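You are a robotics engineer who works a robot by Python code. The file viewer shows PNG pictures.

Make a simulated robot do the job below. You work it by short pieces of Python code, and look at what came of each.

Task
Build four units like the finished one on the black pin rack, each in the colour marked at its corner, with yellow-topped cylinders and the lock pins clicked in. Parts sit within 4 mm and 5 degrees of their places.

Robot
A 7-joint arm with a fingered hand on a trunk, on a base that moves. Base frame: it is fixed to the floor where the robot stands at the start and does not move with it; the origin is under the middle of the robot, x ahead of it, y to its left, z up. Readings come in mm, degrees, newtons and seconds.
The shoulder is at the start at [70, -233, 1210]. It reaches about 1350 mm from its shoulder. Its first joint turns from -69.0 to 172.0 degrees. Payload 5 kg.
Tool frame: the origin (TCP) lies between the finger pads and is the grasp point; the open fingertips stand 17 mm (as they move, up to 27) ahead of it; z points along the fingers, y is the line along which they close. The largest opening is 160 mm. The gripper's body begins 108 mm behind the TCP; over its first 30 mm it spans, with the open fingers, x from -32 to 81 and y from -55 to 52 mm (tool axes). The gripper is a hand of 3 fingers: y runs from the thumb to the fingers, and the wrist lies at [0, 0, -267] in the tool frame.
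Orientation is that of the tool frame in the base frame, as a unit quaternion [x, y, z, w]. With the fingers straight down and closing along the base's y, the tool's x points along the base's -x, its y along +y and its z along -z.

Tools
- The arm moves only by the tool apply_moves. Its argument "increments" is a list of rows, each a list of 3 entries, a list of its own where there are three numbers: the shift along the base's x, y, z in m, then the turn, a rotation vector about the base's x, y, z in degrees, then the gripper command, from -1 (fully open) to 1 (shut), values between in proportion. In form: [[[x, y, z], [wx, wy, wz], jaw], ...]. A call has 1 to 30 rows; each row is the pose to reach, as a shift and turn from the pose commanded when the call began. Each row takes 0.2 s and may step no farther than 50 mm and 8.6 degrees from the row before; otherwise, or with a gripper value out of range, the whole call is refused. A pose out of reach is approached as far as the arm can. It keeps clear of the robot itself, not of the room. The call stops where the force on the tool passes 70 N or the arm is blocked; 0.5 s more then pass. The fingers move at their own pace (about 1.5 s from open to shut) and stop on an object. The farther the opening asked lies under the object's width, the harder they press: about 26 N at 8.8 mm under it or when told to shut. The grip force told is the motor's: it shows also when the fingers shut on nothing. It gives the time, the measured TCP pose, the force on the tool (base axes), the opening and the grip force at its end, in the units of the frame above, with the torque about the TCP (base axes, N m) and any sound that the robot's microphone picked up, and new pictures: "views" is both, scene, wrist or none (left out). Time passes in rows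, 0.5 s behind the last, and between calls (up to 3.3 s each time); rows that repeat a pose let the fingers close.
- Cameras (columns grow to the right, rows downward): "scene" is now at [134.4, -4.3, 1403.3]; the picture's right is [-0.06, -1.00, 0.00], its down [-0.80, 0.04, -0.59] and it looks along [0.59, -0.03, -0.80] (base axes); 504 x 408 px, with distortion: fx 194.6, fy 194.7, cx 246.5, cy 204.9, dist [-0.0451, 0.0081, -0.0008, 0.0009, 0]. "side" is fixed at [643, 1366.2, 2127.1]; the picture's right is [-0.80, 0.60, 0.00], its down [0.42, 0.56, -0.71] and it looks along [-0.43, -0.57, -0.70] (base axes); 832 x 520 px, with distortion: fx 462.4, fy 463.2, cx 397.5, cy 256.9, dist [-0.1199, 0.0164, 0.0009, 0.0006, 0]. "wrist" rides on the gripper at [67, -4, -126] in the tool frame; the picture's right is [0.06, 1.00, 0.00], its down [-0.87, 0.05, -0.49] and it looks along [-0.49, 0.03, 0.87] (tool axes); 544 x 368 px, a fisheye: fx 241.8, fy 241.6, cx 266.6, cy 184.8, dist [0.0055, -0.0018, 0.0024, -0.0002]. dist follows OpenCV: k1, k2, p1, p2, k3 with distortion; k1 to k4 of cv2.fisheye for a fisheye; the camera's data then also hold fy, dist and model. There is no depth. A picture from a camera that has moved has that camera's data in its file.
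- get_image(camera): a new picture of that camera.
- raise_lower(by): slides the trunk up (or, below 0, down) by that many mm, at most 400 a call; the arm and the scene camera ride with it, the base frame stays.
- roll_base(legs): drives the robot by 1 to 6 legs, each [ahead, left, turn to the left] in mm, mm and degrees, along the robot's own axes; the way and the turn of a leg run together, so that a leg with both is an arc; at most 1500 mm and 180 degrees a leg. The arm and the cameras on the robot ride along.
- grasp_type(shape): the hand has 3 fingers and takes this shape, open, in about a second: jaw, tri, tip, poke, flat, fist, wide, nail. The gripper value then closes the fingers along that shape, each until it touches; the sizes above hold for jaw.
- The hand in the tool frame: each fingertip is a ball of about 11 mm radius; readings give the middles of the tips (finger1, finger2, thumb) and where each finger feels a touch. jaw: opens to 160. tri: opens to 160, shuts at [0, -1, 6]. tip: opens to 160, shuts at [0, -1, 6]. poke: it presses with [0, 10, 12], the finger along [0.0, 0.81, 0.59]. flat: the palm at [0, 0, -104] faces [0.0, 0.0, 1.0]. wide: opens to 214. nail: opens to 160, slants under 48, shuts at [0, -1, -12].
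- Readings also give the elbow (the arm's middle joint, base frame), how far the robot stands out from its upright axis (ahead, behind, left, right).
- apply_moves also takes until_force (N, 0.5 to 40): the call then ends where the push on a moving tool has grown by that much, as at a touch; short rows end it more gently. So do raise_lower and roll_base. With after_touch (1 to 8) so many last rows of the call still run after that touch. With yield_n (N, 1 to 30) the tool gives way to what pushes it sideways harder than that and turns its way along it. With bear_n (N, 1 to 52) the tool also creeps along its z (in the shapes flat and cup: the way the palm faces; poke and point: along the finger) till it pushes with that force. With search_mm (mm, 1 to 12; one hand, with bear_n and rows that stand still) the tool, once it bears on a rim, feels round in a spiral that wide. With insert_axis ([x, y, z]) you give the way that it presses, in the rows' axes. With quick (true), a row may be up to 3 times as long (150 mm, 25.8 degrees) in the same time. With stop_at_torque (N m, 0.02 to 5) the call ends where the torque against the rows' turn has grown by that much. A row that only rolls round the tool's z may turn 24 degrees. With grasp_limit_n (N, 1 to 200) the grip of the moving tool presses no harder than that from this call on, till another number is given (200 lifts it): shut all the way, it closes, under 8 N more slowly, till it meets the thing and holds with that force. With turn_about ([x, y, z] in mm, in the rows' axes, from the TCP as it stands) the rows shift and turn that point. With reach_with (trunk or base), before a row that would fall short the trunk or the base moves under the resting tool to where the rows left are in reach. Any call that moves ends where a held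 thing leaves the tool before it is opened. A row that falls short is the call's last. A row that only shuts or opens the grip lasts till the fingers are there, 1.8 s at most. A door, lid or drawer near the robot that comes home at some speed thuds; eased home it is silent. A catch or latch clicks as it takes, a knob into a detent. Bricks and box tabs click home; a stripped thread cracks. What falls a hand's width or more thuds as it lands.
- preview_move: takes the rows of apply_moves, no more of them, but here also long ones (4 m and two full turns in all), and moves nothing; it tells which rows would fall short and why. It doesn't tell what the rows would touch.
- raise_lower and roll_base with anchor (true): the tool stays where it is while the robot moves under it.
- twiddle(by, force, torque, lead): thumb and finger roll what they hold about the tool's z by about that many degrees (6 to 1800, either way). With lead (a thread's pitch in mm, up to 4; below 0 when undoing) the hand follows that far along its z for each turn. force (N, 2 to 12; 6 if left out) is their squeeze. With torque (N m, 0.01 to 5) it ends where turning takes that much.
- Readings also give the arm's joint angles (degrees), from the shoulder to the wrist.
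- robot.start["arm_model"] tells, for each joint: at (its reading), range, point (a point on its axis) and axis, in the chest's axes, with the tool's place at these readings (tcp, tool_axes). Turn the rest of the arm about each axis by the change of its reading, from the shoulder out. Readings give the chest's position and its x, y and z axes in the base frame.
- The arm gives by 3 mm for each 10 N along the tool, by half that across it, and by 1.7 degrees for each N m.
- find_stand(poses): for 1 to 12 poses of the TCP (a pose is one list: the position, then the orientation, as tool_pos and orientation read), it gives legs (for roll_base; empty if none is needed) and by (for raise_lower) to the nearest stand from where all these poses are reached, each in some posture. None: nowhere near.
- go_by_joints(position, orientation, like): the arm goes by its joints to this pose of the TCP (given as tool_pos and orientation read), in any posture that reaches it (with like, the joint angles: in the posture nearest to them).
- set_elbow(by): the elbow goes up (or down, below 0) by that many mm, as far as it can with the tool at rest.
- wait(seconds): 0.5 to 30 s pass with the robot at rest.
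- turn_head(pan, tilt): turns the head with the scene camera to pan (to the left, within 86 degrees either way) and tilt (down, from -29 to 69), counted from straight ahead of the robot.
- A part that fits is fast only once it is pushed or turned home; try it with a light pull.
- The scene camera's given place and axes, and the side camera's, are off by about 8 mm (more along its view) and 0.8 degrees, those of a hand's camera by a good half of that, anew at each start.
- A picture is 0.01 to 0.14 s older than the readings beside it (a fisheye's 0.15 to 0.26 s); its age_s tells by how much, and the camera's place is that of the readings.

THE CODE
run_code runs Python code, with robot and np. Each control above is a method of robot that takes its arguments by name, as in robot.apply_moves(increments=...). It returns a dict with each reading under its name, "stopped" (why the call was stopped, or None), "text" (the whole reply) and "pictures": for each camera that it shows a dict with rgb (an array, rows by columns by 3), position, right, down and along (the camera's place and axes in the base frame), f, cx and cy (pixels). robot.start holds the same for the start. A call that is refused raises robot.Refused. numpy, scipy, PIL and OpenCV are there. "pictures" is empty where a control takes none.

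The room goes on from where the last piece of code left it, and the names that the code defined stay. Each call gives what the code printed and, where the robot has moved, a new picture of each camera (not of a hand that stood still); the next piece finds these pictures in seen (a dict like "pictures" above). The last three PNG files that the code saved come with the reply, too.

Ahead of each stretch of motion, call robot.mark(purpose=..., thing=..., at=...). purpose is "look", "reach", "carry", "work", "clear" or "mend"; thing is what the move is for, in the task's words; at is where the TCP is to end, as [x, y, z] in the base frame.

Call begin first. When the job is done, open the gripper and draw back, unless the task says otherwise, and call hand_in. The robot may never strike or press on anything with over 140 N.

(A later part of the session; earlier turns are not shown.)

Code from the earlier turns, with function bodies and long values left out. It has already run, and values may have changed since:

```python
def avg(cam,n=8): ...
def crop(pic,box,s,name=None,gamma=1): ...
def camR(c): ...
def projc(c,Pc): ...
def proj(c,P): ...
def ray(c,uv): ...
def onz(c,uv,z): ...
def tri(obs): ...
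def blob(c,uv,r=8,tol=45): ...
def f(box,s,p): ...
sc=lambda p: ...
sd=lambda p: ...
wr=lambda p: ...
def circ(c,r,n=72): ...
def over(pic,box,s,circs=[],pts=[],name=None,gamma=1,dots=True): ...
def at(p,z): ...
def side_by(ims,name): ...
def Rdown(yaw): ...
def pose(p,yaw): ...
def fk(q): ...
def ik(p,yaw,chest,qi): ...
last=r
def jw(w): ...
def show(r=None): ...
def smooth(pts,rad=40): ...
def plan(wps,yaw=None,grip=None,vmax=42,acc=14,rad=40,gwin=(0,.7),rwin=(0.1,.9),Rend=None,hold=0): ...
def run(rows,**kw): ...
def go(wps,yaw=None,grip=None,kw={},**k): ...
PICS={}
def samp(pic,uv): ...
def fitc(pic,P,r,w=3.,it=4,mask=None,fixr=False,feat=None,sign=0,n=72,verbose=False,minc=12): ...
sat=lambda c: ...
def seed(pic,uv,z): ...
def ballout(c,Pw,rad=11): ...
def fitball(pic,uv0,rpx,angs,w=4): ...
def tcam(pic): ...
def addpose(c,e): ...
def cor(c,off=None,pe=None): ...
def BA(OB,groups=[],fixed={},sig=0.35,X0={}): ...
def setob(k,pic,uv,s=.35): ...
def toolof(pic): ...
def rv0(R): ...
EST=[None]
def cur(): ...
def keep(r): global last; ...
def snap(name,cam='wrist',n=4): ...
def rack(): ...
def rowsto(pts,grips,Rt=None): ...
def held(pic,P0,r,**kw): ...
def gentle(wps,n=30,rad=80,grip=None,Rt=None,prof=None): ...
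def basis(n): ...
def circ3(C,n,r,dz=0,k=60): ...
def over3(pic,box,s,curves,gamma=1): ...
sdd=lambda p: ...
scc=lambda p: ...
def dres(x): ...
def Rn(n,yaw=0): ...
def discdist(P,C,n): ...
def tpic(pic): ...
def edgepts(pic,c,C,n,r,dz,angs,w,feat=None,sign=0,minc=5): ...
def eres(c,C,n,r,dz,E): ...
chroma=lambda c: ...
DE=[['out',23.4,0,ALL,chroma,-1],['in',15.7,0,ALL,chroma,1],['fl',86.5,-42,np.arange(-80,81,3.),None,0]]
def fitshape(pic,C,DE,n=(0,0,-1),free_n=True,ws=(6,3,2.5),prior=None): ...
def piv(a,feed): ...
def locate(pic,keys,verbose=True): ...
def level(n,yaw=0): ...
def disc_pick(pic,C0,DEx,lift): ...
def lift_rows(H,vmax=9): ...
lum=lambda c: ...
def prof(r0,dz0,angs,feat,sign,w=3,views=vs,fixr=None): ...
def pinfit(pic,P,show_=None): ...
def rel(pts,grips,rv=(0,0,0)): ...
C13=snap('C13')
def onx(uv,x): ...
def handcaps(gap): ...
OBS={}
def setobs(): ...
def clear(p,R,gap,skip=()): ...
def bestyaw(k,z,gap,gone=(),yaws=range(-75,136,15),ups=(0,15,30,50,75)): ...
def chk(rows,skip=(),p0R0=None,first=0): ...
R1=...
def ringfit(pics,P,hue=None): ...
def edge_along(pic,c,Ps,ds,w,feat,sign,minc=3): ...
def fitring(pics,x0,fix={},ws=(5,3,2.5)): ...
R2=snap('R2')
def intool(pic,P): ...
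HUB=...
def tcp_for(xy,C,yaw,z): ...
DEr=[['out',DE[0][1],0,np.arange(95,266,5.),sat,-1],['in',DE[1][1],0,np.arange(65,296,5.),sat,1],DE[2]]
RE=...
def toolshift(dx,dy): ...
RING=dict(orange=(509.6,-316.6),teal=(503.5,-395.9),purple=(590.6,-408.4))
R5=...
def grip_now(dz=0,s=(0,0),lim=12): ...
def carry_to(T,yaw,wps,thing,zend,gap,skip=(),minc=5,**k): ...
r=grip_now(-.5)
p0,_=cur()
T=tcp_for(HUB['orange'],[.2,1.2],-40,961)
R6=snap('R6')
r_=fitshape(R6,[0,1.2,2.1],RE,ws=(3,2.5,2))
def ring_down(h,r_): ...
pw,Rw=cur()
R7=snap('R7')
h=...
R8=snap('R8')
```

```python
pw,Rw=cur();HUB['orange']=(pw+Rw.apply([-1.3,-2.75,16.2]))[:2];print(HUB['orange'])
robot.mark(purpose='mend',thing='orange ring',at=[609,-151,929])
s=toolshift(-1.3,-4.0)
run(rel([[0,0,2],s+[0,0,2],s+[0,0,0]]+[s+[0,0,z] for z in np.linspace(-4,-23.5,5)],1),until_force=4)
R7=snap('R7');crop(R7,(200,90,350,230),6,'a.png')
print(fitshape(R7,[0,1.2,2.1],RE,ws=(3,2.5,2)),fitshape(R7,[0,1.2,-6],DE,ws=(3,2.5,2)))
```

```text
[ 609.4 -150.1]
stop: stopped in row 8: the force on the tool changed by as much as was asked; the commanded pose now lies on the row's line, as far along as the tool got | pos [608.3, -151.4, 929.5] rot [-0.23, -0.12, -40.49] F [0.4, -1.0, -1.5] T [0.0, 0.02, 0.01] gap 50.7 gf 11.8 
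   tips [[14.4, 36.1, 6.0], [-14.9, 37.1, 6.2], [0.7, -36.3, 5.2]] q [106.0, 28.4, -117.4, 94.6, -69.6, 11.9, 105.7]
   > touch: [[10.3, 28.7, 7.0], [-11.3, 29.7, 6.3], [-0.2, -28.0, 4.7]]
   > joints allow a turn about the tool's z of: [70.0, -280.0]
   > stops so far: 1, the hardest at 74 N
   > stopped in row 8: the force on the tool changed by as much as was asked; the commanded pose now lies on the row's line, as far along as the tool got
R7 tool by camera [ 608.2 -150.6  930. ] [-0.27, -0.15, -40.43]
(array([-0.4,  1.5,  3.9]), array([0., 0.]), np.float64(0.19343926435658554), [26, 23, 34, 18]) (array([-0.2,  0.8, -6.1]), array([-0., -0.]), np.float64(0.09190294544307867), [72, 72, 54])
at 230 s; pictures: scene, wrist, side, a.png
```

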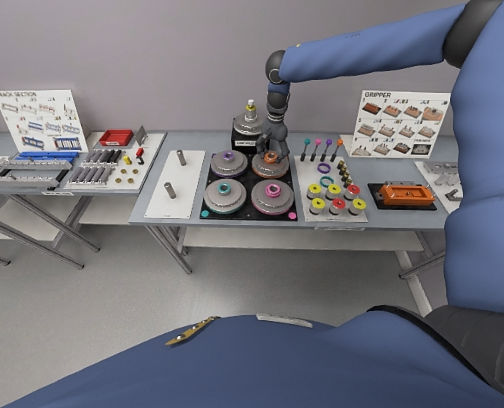

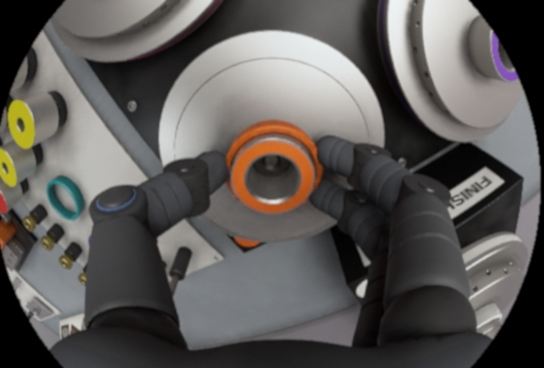

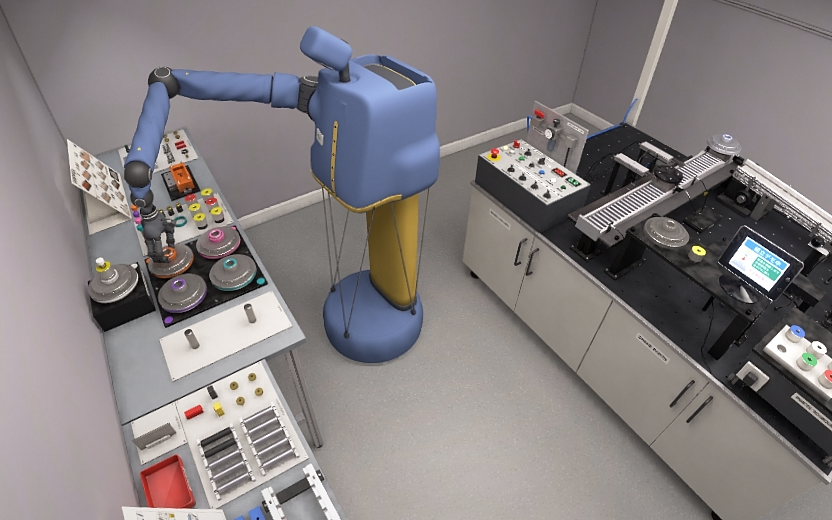

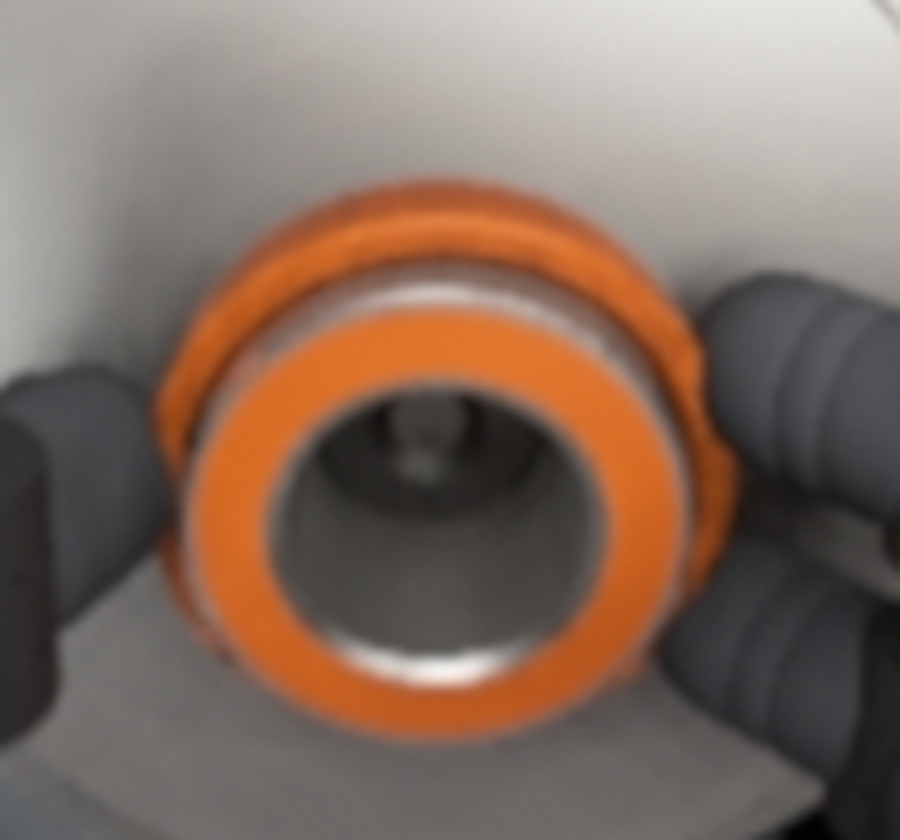

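```python
HUB['orange']=np.array([609.1,-150.2])
for i,(u,v) in enumerate([(0,0)]): pass
print([b for b in bestyaw('rteal',875,72,(),yaws=range(-66,-20,3))])
robot.mark(purpose='clear',thing='orange ring',at=[608,-151,970])
run(rel([[0,0,1]],[jw(72)]))
yaw=-38
T=tcp_for(RING['teal'],[.2,1.2],yaw,875.6)
p0,_=cur()
rows=plan([[p0[0],p0[1],972],[T[0],T[1],972],T],yaw=yaw,grip=jw(72),rad=40,vmax=40,acc=11,hold=1)
c_=chk(rows,skip=['rteal'],first=1);print(len(rows),c_)
if c_[0]>5:
    robot.mark(purpose='reach',thing='teal ring',at=T.tolist())
    run(rows)
    R9=snap('R9');crop(R9,(0,0,544,368),2,'a.png')
    print(fitshape(R9,[0,1.2,3],RE,ws=(5,2.5,2)))
```

```text
[(-66, -0.2, 'rpur'), (-63, 1.4, 'rpur'), (-60, 3.2, 'rpur'), (-57, 5.1, 'rpur'), (-54, 5.5, 'r1'), (-51, 5.2, 'r1'), (-48, 5.2, 'r1'), (-45, 5.8, 'r1'), (-42, 6.7, 'r1'), (-39, 8.0, 'r1'), (-36, 8.7, 'b4'), (-33, 6.7, 'b4'), (-30, 4.9, 'b4'), (-27, 3.6, 'b4'), (-24, 2.6, 'b4'), (-21, 2.1, 'b4')]
stop: None | pos [608.9, -151.7, 930.8] rot [-0.23, -0.12, -40.49] F [-0.1, -0.1, -0.3] T [0.01, 0.02, 0.0] gap 54.9 gf 0.1 
   tips [[14.5, 37.5, 6.4], [-14.5, 39.2, 6.4], [-0.4, -39.1, 4.7]] q [106.0, 28.5, -117.4, 94.7, -69.7, 11.9, 105.8]
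   > joints allow a turn about the tool's z of: [70.0, -280.0]
   > stops so far: 1, the hardest at 74 N
14 (7.9, 'r1', 12)
stop: None | pos [502.2, -397.5, 874.2] rot [0.23, 0.23, -37.81] F [-0.4, 0.3, 0.4] T [0.01, -0.01, 0.03] gap 71.2 gf 0.1 
   tips [[15.1, 46.4, 6.3], [-15.3, 46.3, 6.1], [0.3, -48.2, 5.6]] q [108.1, 53.4, -125.1, 107.2, -67.5, 4.2, 89.4]
   > joints allow a turn about the tool's z of: [80.0, -260.0]
   > stops so far: 1, the hardest at 74 N
R9 tool by camera [ 502.2 -397.5  874.3] [0.18, 0.31, -37.88]
(array([-0.6,  1. ,  5.6]), array([ 0., -0.]), np.float64(0.11870782700633645), [26, 23, 35, 38])
at 234 s; pictures: scene, wrist, side, a.png
```

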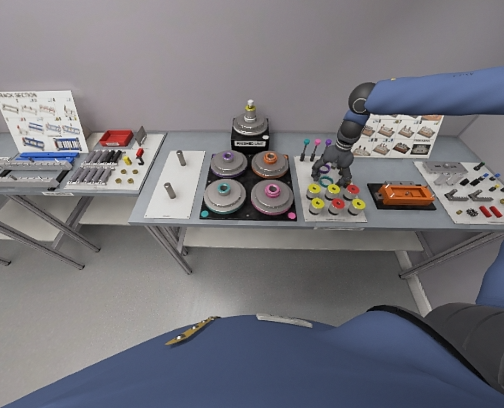

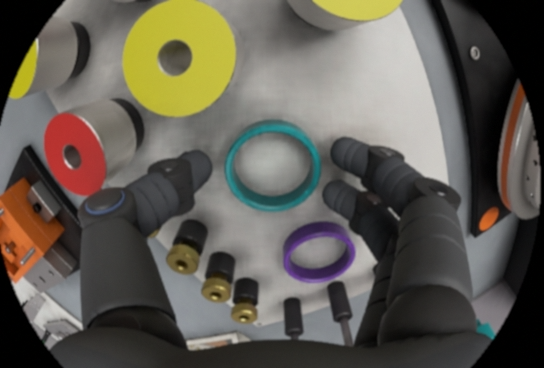

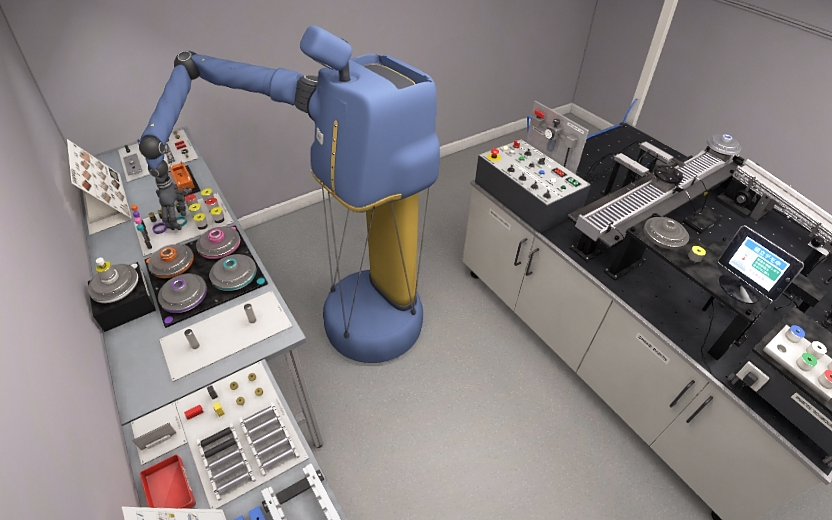

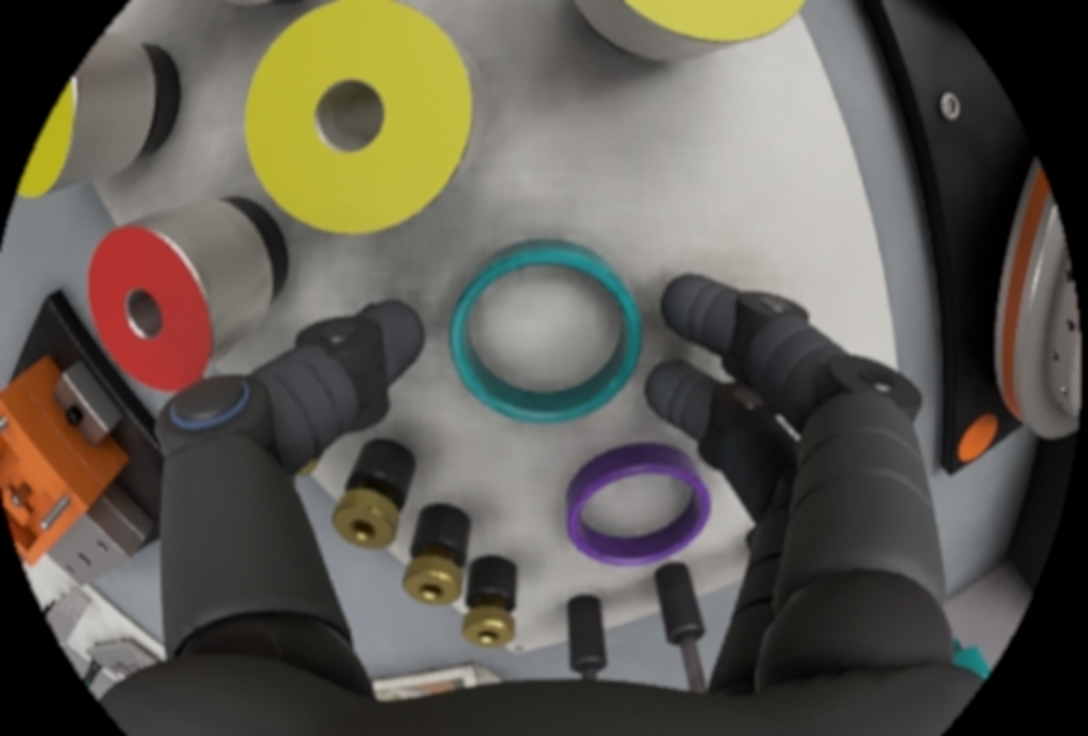

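```python
r=grip_now(0)
assert 47<r['finger_gap']<56
OBS.pop('rteal',None)
p0,_=cur()
T=tcp_for(HUB['teal'],[.2,1.2],-20,961)
carry_to(T,-20,[[p0[0],p0[1],975],[T[0],T[1],980]],'teal ring',929,54,hold=2)
R10=snap('R10');crop(R10,(0,0,544,368),2,'a.png')
h=fitshape(R10,[0,1.2,26],DEr);print('hub',h)
r_=fitshape(R10,[0,1.2,2.1],RE,ws=(3,2.5,2));print('ring',r_)
pw,Rw=cur();print('hub world',pw+Rw.apply(h[0]),HUB['teal'])
```

```text
stop: None | pos [502.4, -397.4, 874.3] rot [0.23, 0.12, -37.81] F [-0.1, 0.0, -0.6] T [0.01, 0.0, -0.04] gap 51.5 gf 11.8 
   tips [[14.8, 36.1, 6.3], [-14.7, 36.8, 6.3], [-0.5, -36.7, 5.2]] q [108.1, 53.5, -125.1, 107.2, -67.5, 4.2, 89.4]
   > mean force: [-0.01, 0.22, -0.05]
   > touch: [[12.7, 28.2, 5.5], [-13.8, 28.2, 6.2], [-1.9, -27.8, 5.0]]
   > joints allow a turn about the tool's z of: [80.0, -260.0]
   > stops so far: 1, the hardest at 74 N
20 (11.6, 'r1', 0)
stop: None | pos [434.7, 57.1, 963.3] rot [0.12, 0.12, -20.04] F [0.1, -0.5, 0.1] T [-0.02, -0.01, 0.0] gap 51.5 gf 12.5 
   tips [[14.8, 36.1, 6.3], [-14.7, 36.8, 6.3], [-0.5, -36.7, 5.2]] q [107.8, 15.4, -110.0, 112.1, -69.6, 10.0, 115.9]
   > mean force: [0.27, 0.23, -0.05]
   > touch: [[12.9, 28.1, 6.3], [-13.8, 29.2, 5.6], [-1.6, -28.4, 4.8]]
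   > joints allow a turn about the tool's z of: [60.0, -300.0]
   > stops so far: 1, the hardest at 74 N
R10 tool by camera [434.3  57.6 963.1] [0.14, -0.07, -20.1]
hub (array([ 1.5,  0.7, 28.5]), array([-0.,  0.]), np.float64(0.12844619235628485), [35, 47, 54])
ring (array([-1.1,  1.5,  3.4]), array([0., 0.]), np.float64(0.17419198398508373), [26, 23, 35, 43])
hub world [433.3  58.8 934.6] [433.1  57.7]
at 239 s; pictures: scene, wrist, side, a.png
```

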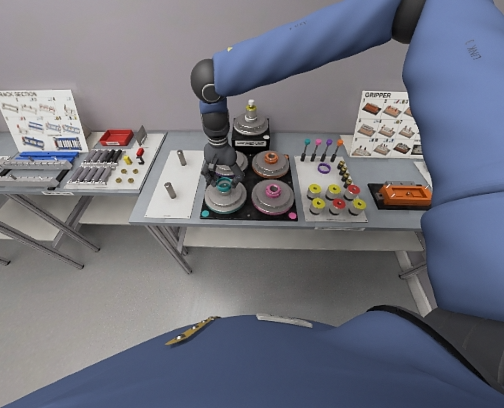

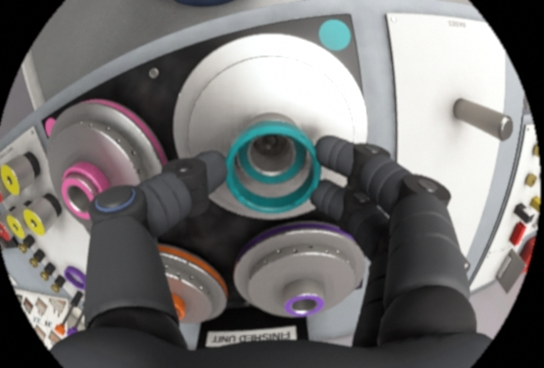

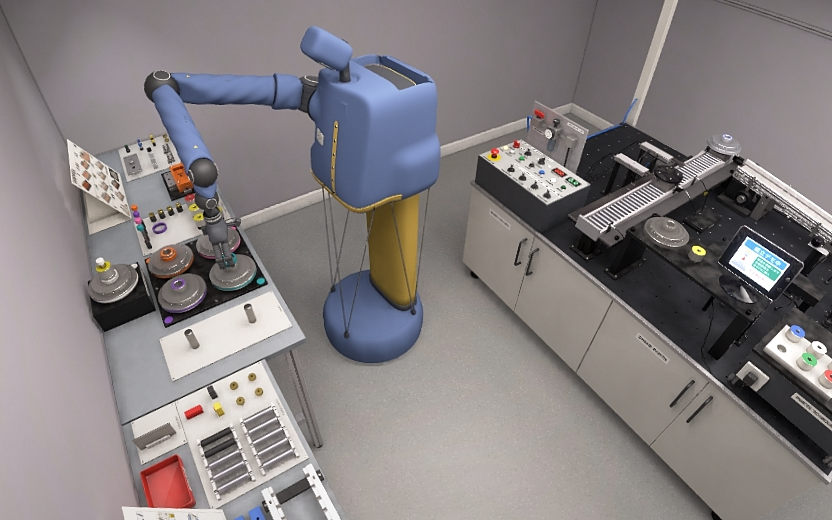

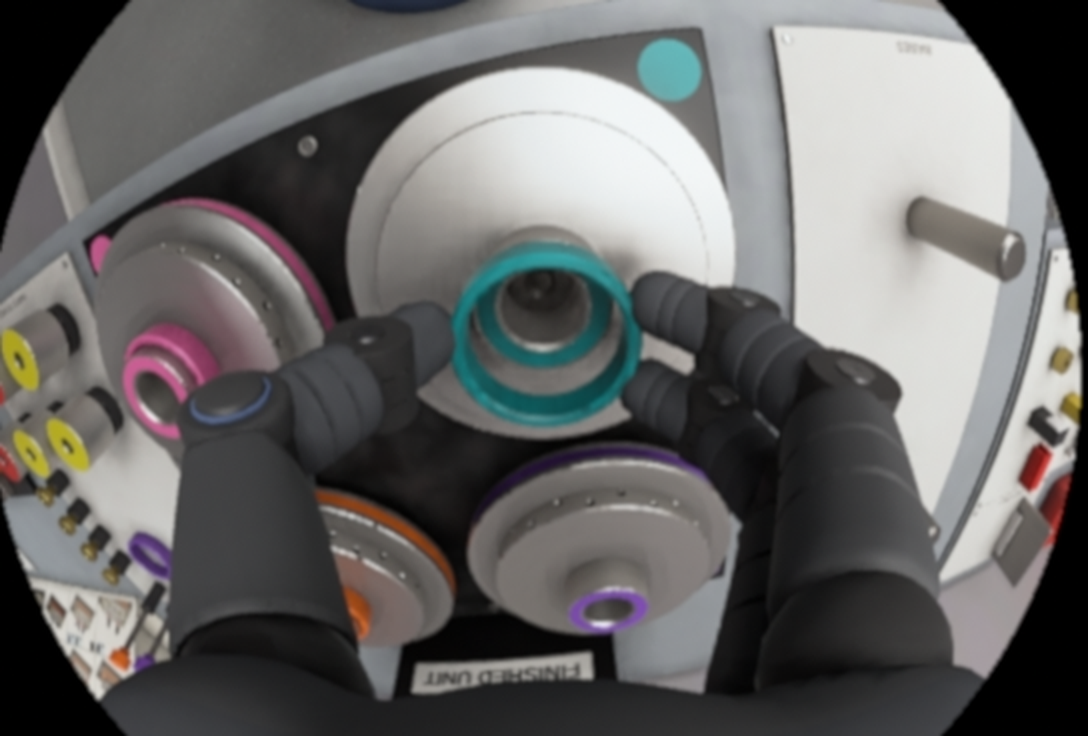

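```python
HUB['teal']=np.array([433.2,58.4])
ring_down((np.array([1.6,.7,27.2]),),(np.array([-.7,1.4,2]),))
R11=snap('R11');crop(R11,(200,90,350,230),6,'a.png')
print(fitshape(R11,[0,1.2,2.1],RE,ws=(3,2.5,2)),fitshape(R11,[0,1.2,-6],DE,ws=(3,2.5,2)))
# sleeves and lock pins from the close views
for nm in ['R1','R2','R5','R9']: print(nm,toolof(PICS[nm])[0])
crop(R9,(150,200,370,345),4,'b.png')
```

```text
stop: stopped in row 9: the force on the tool changed by as much as was asked; the commanded pose now lies on the row's line, as far along as the tool got | pos [432.4, 57.6, 928.0] rot [0.23, 0.0, -20.15] F [-0.5, 0.7, 1.1] T [-0.01, 0.0, 0.01] gap 51.8 gf 12.2 
   tips [[14.8, 36.1, 6.3], [-14.7, 36.8, 6.3], [-0.5, -36.7, 5.2]] q [105.5, 14.8, -111.8, 111.7, -68.1, 7.2, 115.9]
   > touch: [[13.5, 27.9, 5.9], [-13.9, 28.7, 6.6], [-1.9, -28.1, 5.5]]
   > joints allow a turn about the tool's z of: [60.0, -300.0]
   > stops so far: 1, the hardest at 74 N
   > stopped in row 9: the force on the tool changed by as much as was asked; the commanded pose now lies on the row's line, as far along as the tool got
R11 tool by camera [432.   57.9 929.1] [0.25, 0.03, -20.12]
(array([-1.9,  1.3,  7.3]), array([0.1, 0. ]), np.float64(0.26851976898728647), [26, 23, 35, 17]) (array([-0.4,  0.7, -6.1]), array([-0.,  0.]), np.float64(0.2069936218298592), [72, 72, 54])
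R1 [ 585.  -321.2  914.8]
R2 [ 584.5 -322.5  874.9]
R5 [ 508.6 -316.2  875.6]
R9 [ 502.2 -397.5  874.3]
at 242 s; pictures: scene, wrist, side, a.png, b.png
```

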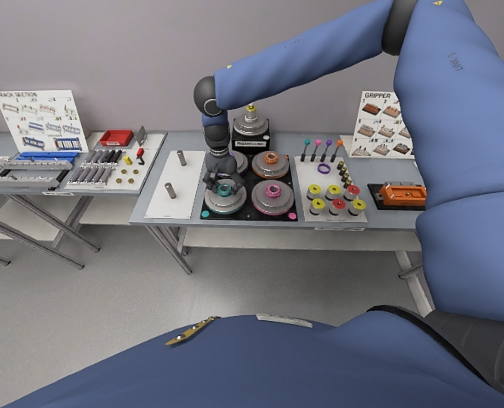

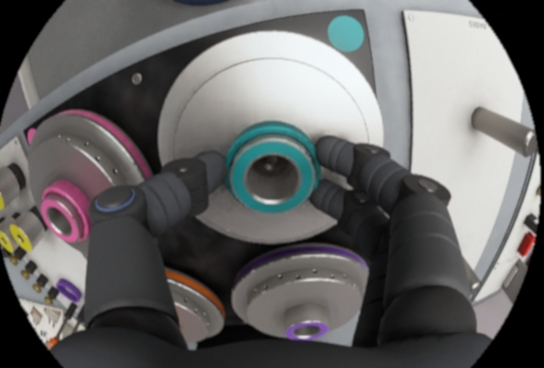

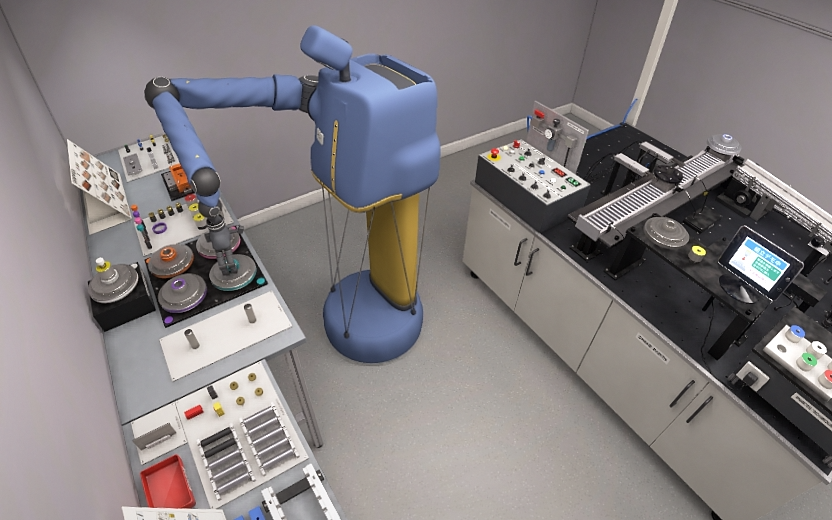

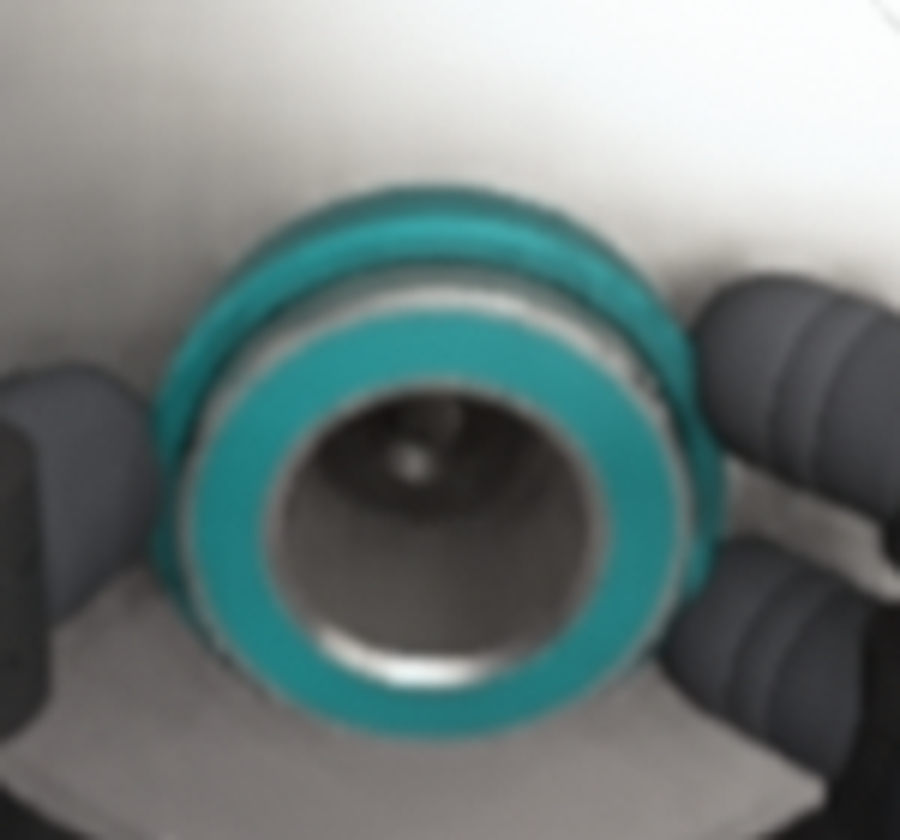

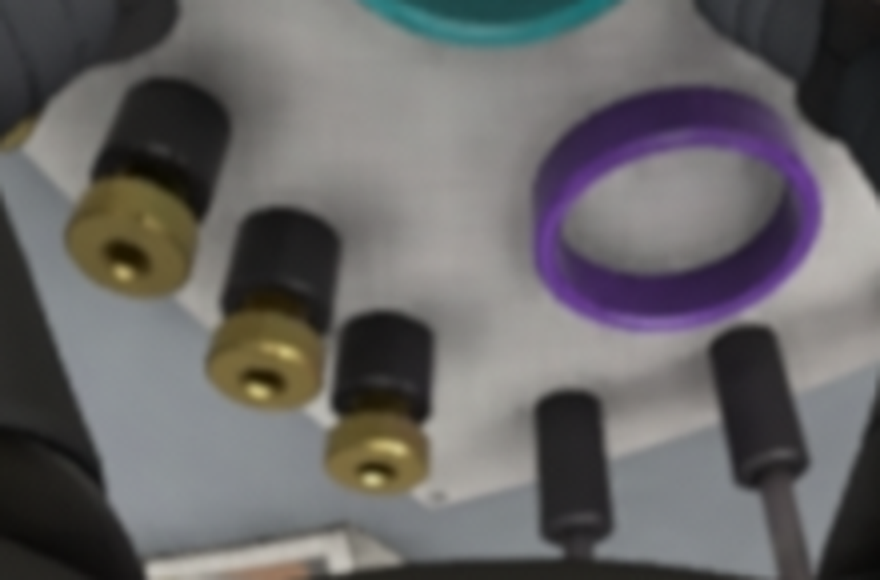

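```python
def tri2(obs):
    A=np.zeros((3,3));b=np.zeros(3);L=[]
    for p,uv in obs:
        c=cor(p);d=ray(c,[uv])[0];M=np.eye(3)-np.outer(d,d);A+=M;b+=M@c['position'];L.append((c['position'],M))
    P=np.linalg.solve(A,b);return np.round(P,1),[round(float(np.linalg.norm(M@(P-o))),1) for o,M in L]
def c2(u,v,s=2,o=(0,0)): return ((u+.5)/s-.5+o[0],(v+.5)/s-.5+o[1])
print('b3',tri2([(R9,c2(126,260,4,(150,200))),(R2,c2(114,452)),(C13,c2(153,714,4,(0,20)))]))
print('b2',tri2([(R9,c2(262,381,4,(150,200))),(R5,c2(368,641)),(C13,c2(185,795,4,(0,20)))]))
print('b1',tri2([(R9,c2(376,471,4,(150,200))),(R5,c2(425,671)),(C13,c2(216,868,4,(0,20)))]))
print('b4',tri2([(R2,c2(58,377)),(R1,c2(117,329)),(C13,c2(120,622,4,(0,20)))]))
for nm,uv in [('b3',(126,260)),('b2',(262,381)),('b1',(376,471))]: print(nm,onz(cor(R9),[c2(*uv,4,(150,200))],893.4))
crop(R1,(165,190,385,355),5,'a.png');crop(R2,(0,140,120,270),6,'b.png')
for nm,k in [('R5','y1'),('R9','y2'),('R9','r1'),('R5','y2'),('R1','y2'),('C14','y3'),('C14','y1'),('R5','y3')]:
    print(nm,k,fitc(PICS[nm],[*OBS[k][0][:2],911.7],24,feat=sat,sign=-1,w=4)[:2])
```

```text
b3 (array([ 516.8, -481.4,  895.5]), [1.2, 0.8, 1.6])
b2 (array([ 563. , -494.3,  887.4]), [0.2, 0.2, 0.5])
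b1 (array([ 600.7, -493.9,  890. ]), [0.4, 0.6, 0.2])
b4 (array([ 478. , -477.8,  895.5]), [0.6, 0.7, 0.5])
b3 [ 516.9 -484.   893.4]
b2 [ 556.7 -487.3  893.4]
b1 [ 596.7 -490.3  893.4]
R5 y1 (array([ 430.9, -308.3,  911.7]), np.float64(23.55774388504782))
R9 y2 (array([ 424.4, -389.5,  911.7]), np.float64(23.62479105291105))
R9 r1 (array([ 418.2, -466.2,  911.7]), np.float64(23.49230159706623))
R5 y2 (array([ 424.9, -384.9,  911.7]), np.float64(23.376970815555257))
R1 y2 (array([ 426.6, -386.8,  911.7]), np.float64(23.918057854919162))
C14 y3 (array([ 355.6, -302.3,  911.7]), np.float64(23.957335062896032))
C14 y1 (array([ 429. , -308.5,  911.7]), np.float64(23.933365914024844))
R5 y3 (array([ 361.6, -305. ,  911.7]), np.float64(20.519582510983003))
at 242 s; pictures: a.png, b.png
```

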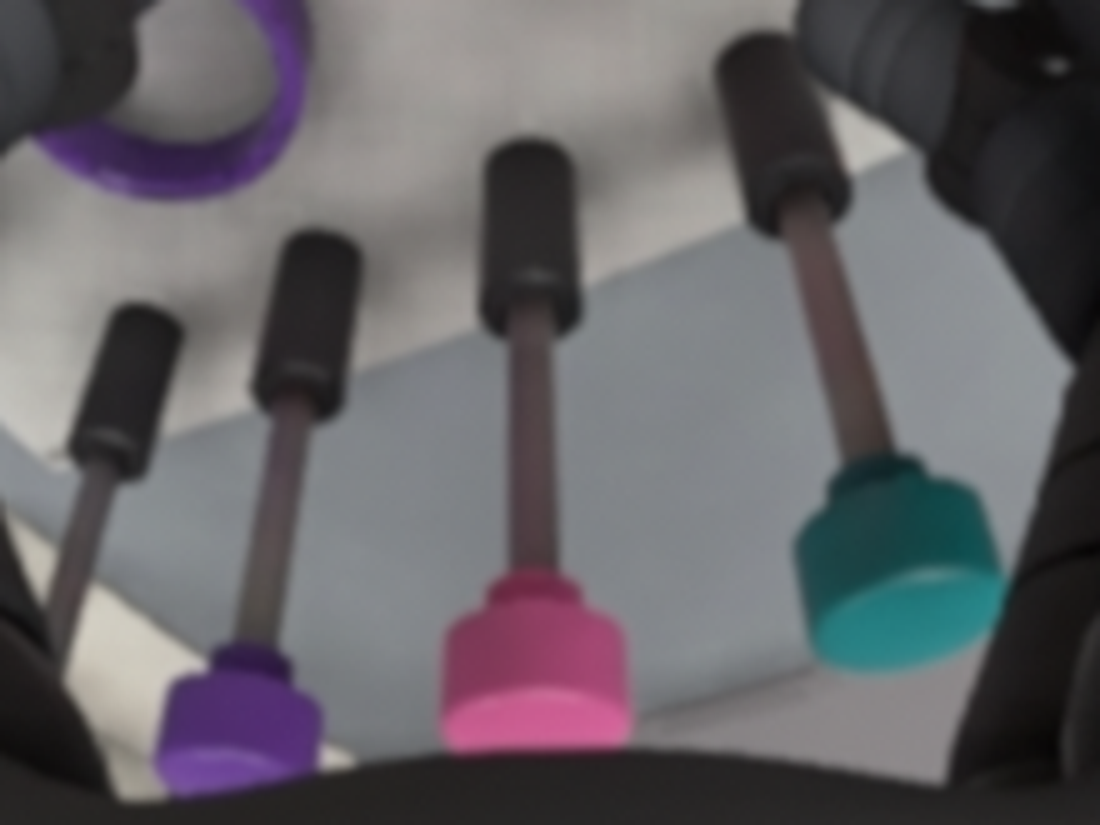

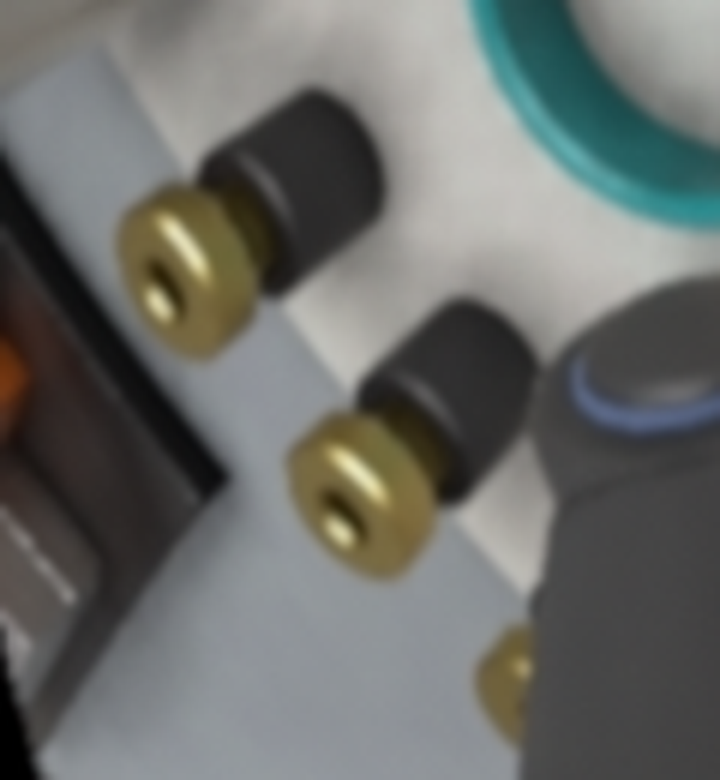

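```python
o1=(165,190)
print('teal',tri2([(R1,c2(802,198,5,o1)),(R2,c2(675,530)),(R5,c2(682,635))]))
print('pink',tri2([(R1,c2(531,307,5,o1)),(R2,c2(546,577)),(R5,c2(595,668))]))
print('pur',tri2([(R1,c2(298,393,5,o1)),(R2,c2(440,607)),(R9,c2(772,466,4,(150,200)))]))
print('ora',tri2([(R1,c2(107,458,5,o1)),(R9,c2(577,530,4,(150,200)))]))
for z in (888,890,892,894):
    print(z,onz(cor(R1),[c2(*u,5,o1) for u in [(802,198),(531,307),(298,393),(107,458)]],z)[:,:2].tolist())
for z in (968,970,972,974): print(z,fitc(R1,[660,-317,z],12,feat=None,w=3,mask=lambda a:(a<60)|(a>240))[:2],onz(cor(R1),[c2(908,619,5,o1)],z))
```

```text
teal (array([ 600.5, -314.5,  941.4]), [16.4, 10.0, 24.5])
pink (array([ 610.9, -354. ,  929.7]), [14.6, 12.1, 25.4])
pur (array([ 653.9, -419.2,  892.3]), [0.1, 0.1, 0.1])
ora (array([ 649.8, -469.7,  893.1]), [0.0, 0.0])
888 [[666.0942430300784, -318.7224519267023], [661.4854230403528, -371.05316441767775], [657.5169594896886, -423.0721840950261], [653.894293052024, -475.8934483303817]]
890 [[664.3304174258011, -318.30171595094004], [659.7809515426076, -369.95849396605956], [655.8635953488982, -421.3075932641117], [652.2875829637135, -473.44860551488676]]
892 [[662.566591821524, -317.88097997517775], [658.0764800448625, -368.8638235144413], [654.2102312081078, -419.54300243319733], [650.6808728754031, -471.00376269939176]]
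894 [[660.8027662172467, -317.4602439994154], [656.3720085471174, -367.7691530628231], [652.5568670673174, -417.77841160228286], [649.0741627870926, -468.5589198838968]]
968 (array([ 669.6, -321.9,  968. ]), np.float64(11.511415275163356)) [ 670.3 -320.5  968. ]
970 (array([ 668.2, -319.7,  970. ]), np.float64(12.499532793995812)) [ 666.5 -319.5  970. ]
972 (array([ 664.4, -318.9,  972. ]), np.float64(12.117479710140517)) [ 662.8 -318.6  972. ]
974 (array([ 660.6, -317.9,  974. ]), np.float64(11.788568908731795)) [ 659.  -317.7  974. ]
at 242 s; pictures: none, as the robot has not moved
```

```python
LP=dict(teal=(661.7,-317.7),pink=(657.2,-368.3),purple=(653.5,-418.8),orange=(649.8,-469.7))
for k,n in dict(lteal='teal',lpink='pink',lpur='purple',lora='orange').items():
    p=LP[n];OBS[k]=[(*p,8.5,855,894),(*p,4.5,855,972),(*p,12.5,948,973.5)]
SL=dict(b4=(477.5,-479),b3=(516.8,-482.5),b2=(556.4,-486),b1=(596,-489.3))
for k,p in SL.items(): OBS[k]=[(*p,11.5,855,895)]
CY=dict(y1=(430.6,-308.3),y2=(424.8,-388.5),y3=(356.2,-302.3),y4=(344.5,-461),r1=(418.6,-466.5),r2=(350.5,-381.8))
for k,p in CY.items(): OBS[k]=[(*p,24.3,855,912.5)]
print(fitring([R9],[590.6,-408.4,29.5,25.6,871,857.5],{2:29.5,3:25.6,5:857.5}))
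print(bestyaw('rpur',875,71,(),yaws=range(-30,36,3)))
```

```text
(array([ 589.8, -408.9,   29.5,   25.6,  870.9,  857.5]), np.float64(0.18), 147)
[(-30, -4.3, 'lpink'), (-27, -0.9, 'lpink'), (-24, 2.5, 'lpink'), (-21, 4.0, 'b2'), (-18, 4.6, 'b2'), (-15, 5.7, 'b2'), (-12, 6.6, 'b1'), (-9, 4.7, 'b1'), (-6, 3.0, 'b1'), (-3, 1.7, 'b1'), (0, 0.8, 'b1'), (3, 0.5, 'b1'), (6, 0.6, 'b1'), (9, 1.2, 'b1'), (12, 2.2, 'b1'), (15, 3.7, 'b1'), (18, 5.5, 'b1'), (21, 7.4, 'lora'), (24, 3.9, 'lora'), (27, 0.5, 'lora'), (30, -2.7, 'lora'), (33, -5.6, 'lora')]
at 242 s; pictures: none, as the robot has not moved
```

```python
robot.mark(purpose='clear',thing='teal ring',at=[432,58,970])
run(rel([[0,0,0]],[jw(71)]))
yaw=-13
T=tcp_for((590.2,-408.6),[.2,0.2],yaw,875.4)
p0,_=cur()
rows=plan([[p0[0],p0[1],975],[T[0]-4,T[1],975],[T[0],T[1],930],T],yaw=yaw,grip=jw(71),rad=40,vmax=42,acc=10,hold=1)
c_=chk(rows,skip=['rpur'],first=1);print(len(rows),c_)
if c_[0]>5:
    robot.mark(purpose='reach',thing='purple ring',at=T.tolist())
    run(rows)
    R12=snap('R12');crop(R12,(0,0,544,368),2,'a.png')
    print(fitshape(R12,[0,0.2,3],RE,ws=(5,2.5,2)))
```

```text
stop: None | pos [430.6, 57.3, 927.9] rot [0.23, 0.0, -20.15] F [-1.0, 0.1, 0.7] T [-0.01, -0.01, 0.0] gap 71.8 gf 0.0 
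   tips [[14.3, 45.3, 6.4], [-14.6, 47.3, 5.5], [-0.7, -46.8, 4.9]] q [105.4, 14.7, -111.8, 111.8, -68.1, 7.2, 116.0]
   > mean force: [-0.16, -0.11, 0.72]
   > touch: [-, [-16.2, 49.1, 17.8], -]
   > joints allow a turn about the tool's z of: [60.0, -300.0]
   > stops so far: 1, the hardest at 74 N
20 (6.4, 'b2', 18)
stop: None | pos [592.5, -408.4, 874.7] rot [-0.57, -0.11, -12.63] F [-0.4, 0.2, 0.4] T [0.03, 0.01, 0.01] gap 71.1 gf 0.2 
   tips [[14.3, 45.3, 6.4], [-15.6, 45.1, 5.8], [-0.7, -46.8, 4.9]] q [107.1, 46.7, -126.5, 93.9, -65.7, 9.3, 58.6]
   > touch: [[17.8, 45.7, 18.2], -, -]
   > joints allow a turn about the tool's z of: [120.0, -230.0]
   > stops so far: 1, the hardest at 74 N
R12 tool by camera [ 591.3 -408.5  875.1] [-0.49, -0.13, -12.69]
(array([ 1.2, -0.8,  3.6]), array([ 0., -0.]), np.float64(0.11407747014278682), [26, 23, 35, 35])
at 248 s; pictures: scene, wrist, side, a.png
```

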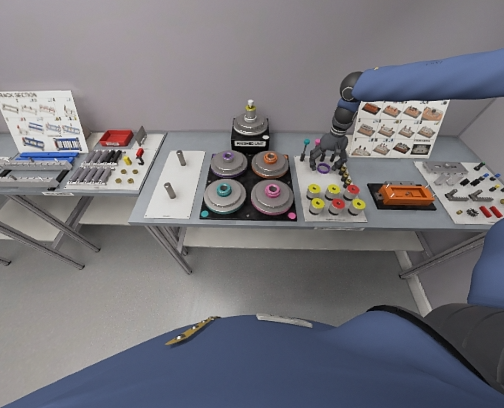

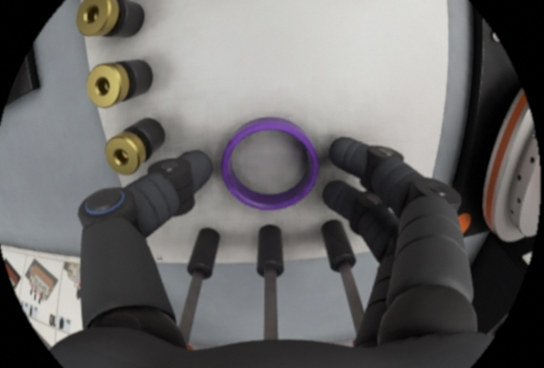

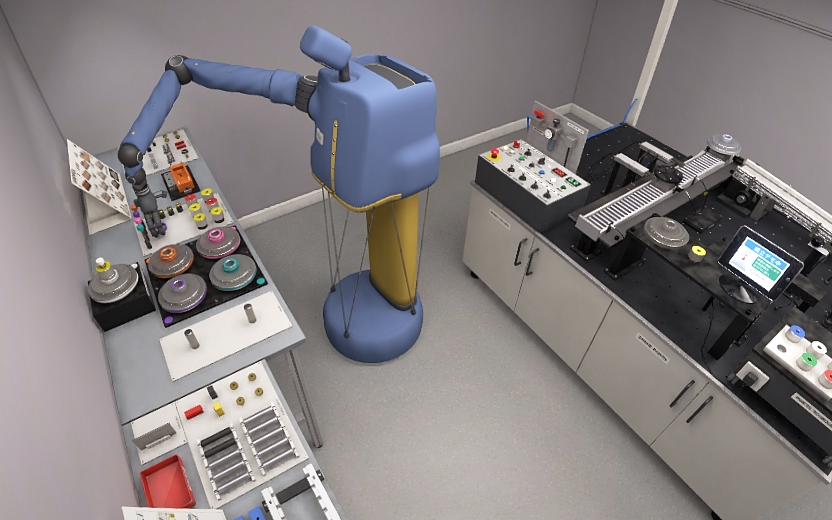

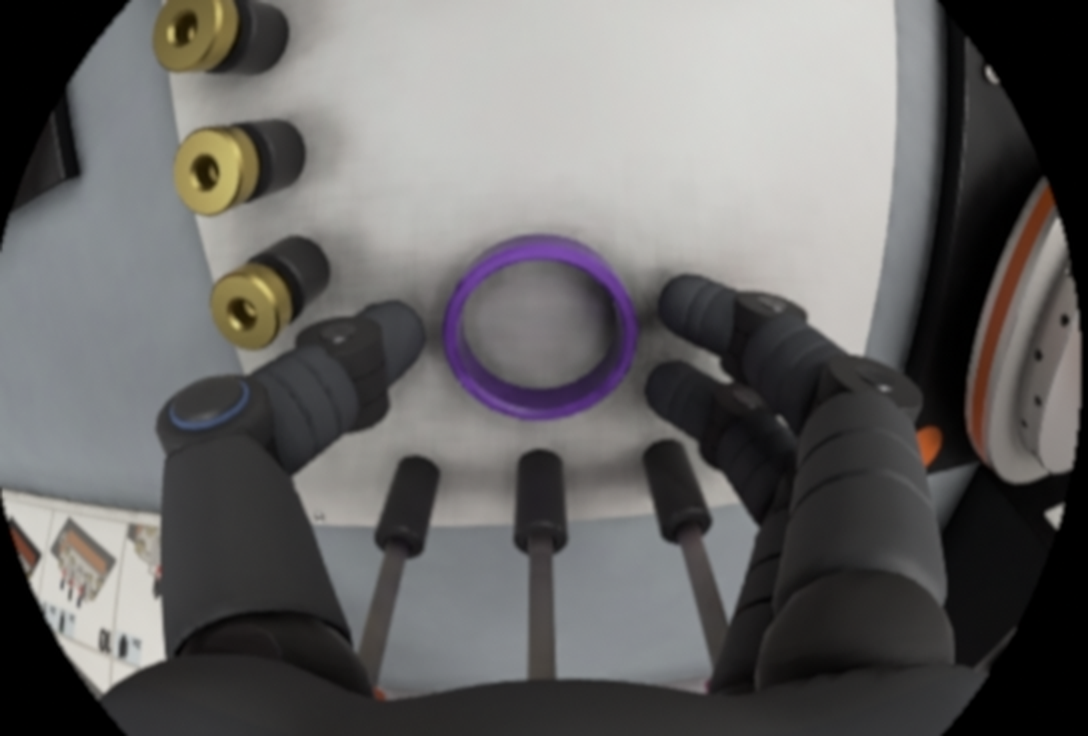

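```python
r=grip_now(0,s=(-.8,-1))
assert 47<r['finger_gap']<56
OBS.pop('rpur',None)
p0,_=cur()
T=tcp_for(HUB['purple'],[.2,1.2],0,961)
carry_to(T,0,[[p0[0]-2,p0[1],975],[592,-250,978],[T[0],T[1],980]],'purple ring',929,54,hold=2)
R13=snap('R13');crop(R13,(0,0,544,368),2,'a.png')
h=fitshape(R13,[0,1.2,26],DEr);print('hub',h)
r_=fitshape(R13,[0,1.2,2.1],RE,ws=(3,2.5,2));print('ring',r_)
pw,Rw=cur();print('hub world',pw+Rw.apply(h[0]),HUB['purple'])
```

```text
stop: None | pos [591.4, -408.1, 875.8] rot [-0.57, 0.0, -12.63] F [-0.3, 0.3, 0.4] T [0.0, 0.01, -0.02] gap 54.4 gf 1.2 
   tips [[14.7, 38.3, 5.9], [-14.6, 36.5, 6.2], [0.0, -39.0, 5.6]] q [107.2, 46.8, -126.6, 94.0, -65.8, 9.2, 58.6]
   > touch: [[13.1, 28.3, 6.6], [-13.1, 28.3, 6.3], [1.1, -27.6, 5.5]]
   > joints allow a turn about the tool's z of: [120.0, -230.0]
   > stops so far: 1, the hardest at 74 N
20 (12.8, 'hP', 17)
stop: None | pos [624.1, 40.4, 962.4] rot [0.34, -0.34, -0.23] F [0.3, -1.2, 0.2] T [-0.03, -0.02, 0.01] gap 51.9 gf 11.9 
   tips [[15.2, 36.2, 5.7], [-14.8, 36.2, 6.3], [-0.1, -36.5, 5.7]] q [106.1, 11.8, -114.6, 85.3, -69.7, 16.9, 73.8]
   > mean force: [-0.17, 0.21, -0.79]
   > touch: [[12.8, 28.9, 6.2], [-12.4, 27.9, 5.6], [0.9, -28.2, 4.7]]
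   > joints allow a turn about the tool's z of: [100.0, -260.0]
   > stops so far: 1, the hardest at 74 N
R13 tool by camera [623.2  41.  960.4] [0.29, -0.26, -0.26]
hub (array([-1. ,  2.9, 24.9]), array([-0.,  0.]), np.float64(0.11352289405108297), [35, 44, 54])
ring (array([0.6, 1.3, 3. ]), array([ 0., -0.]), np.float64(0.1431702682045886), [26, 23, 35, 43])
hub world [624.3  44.1 935.6] [625.6  42.3]
at 253 s; pictures: scene, wrist, side, a.png
```

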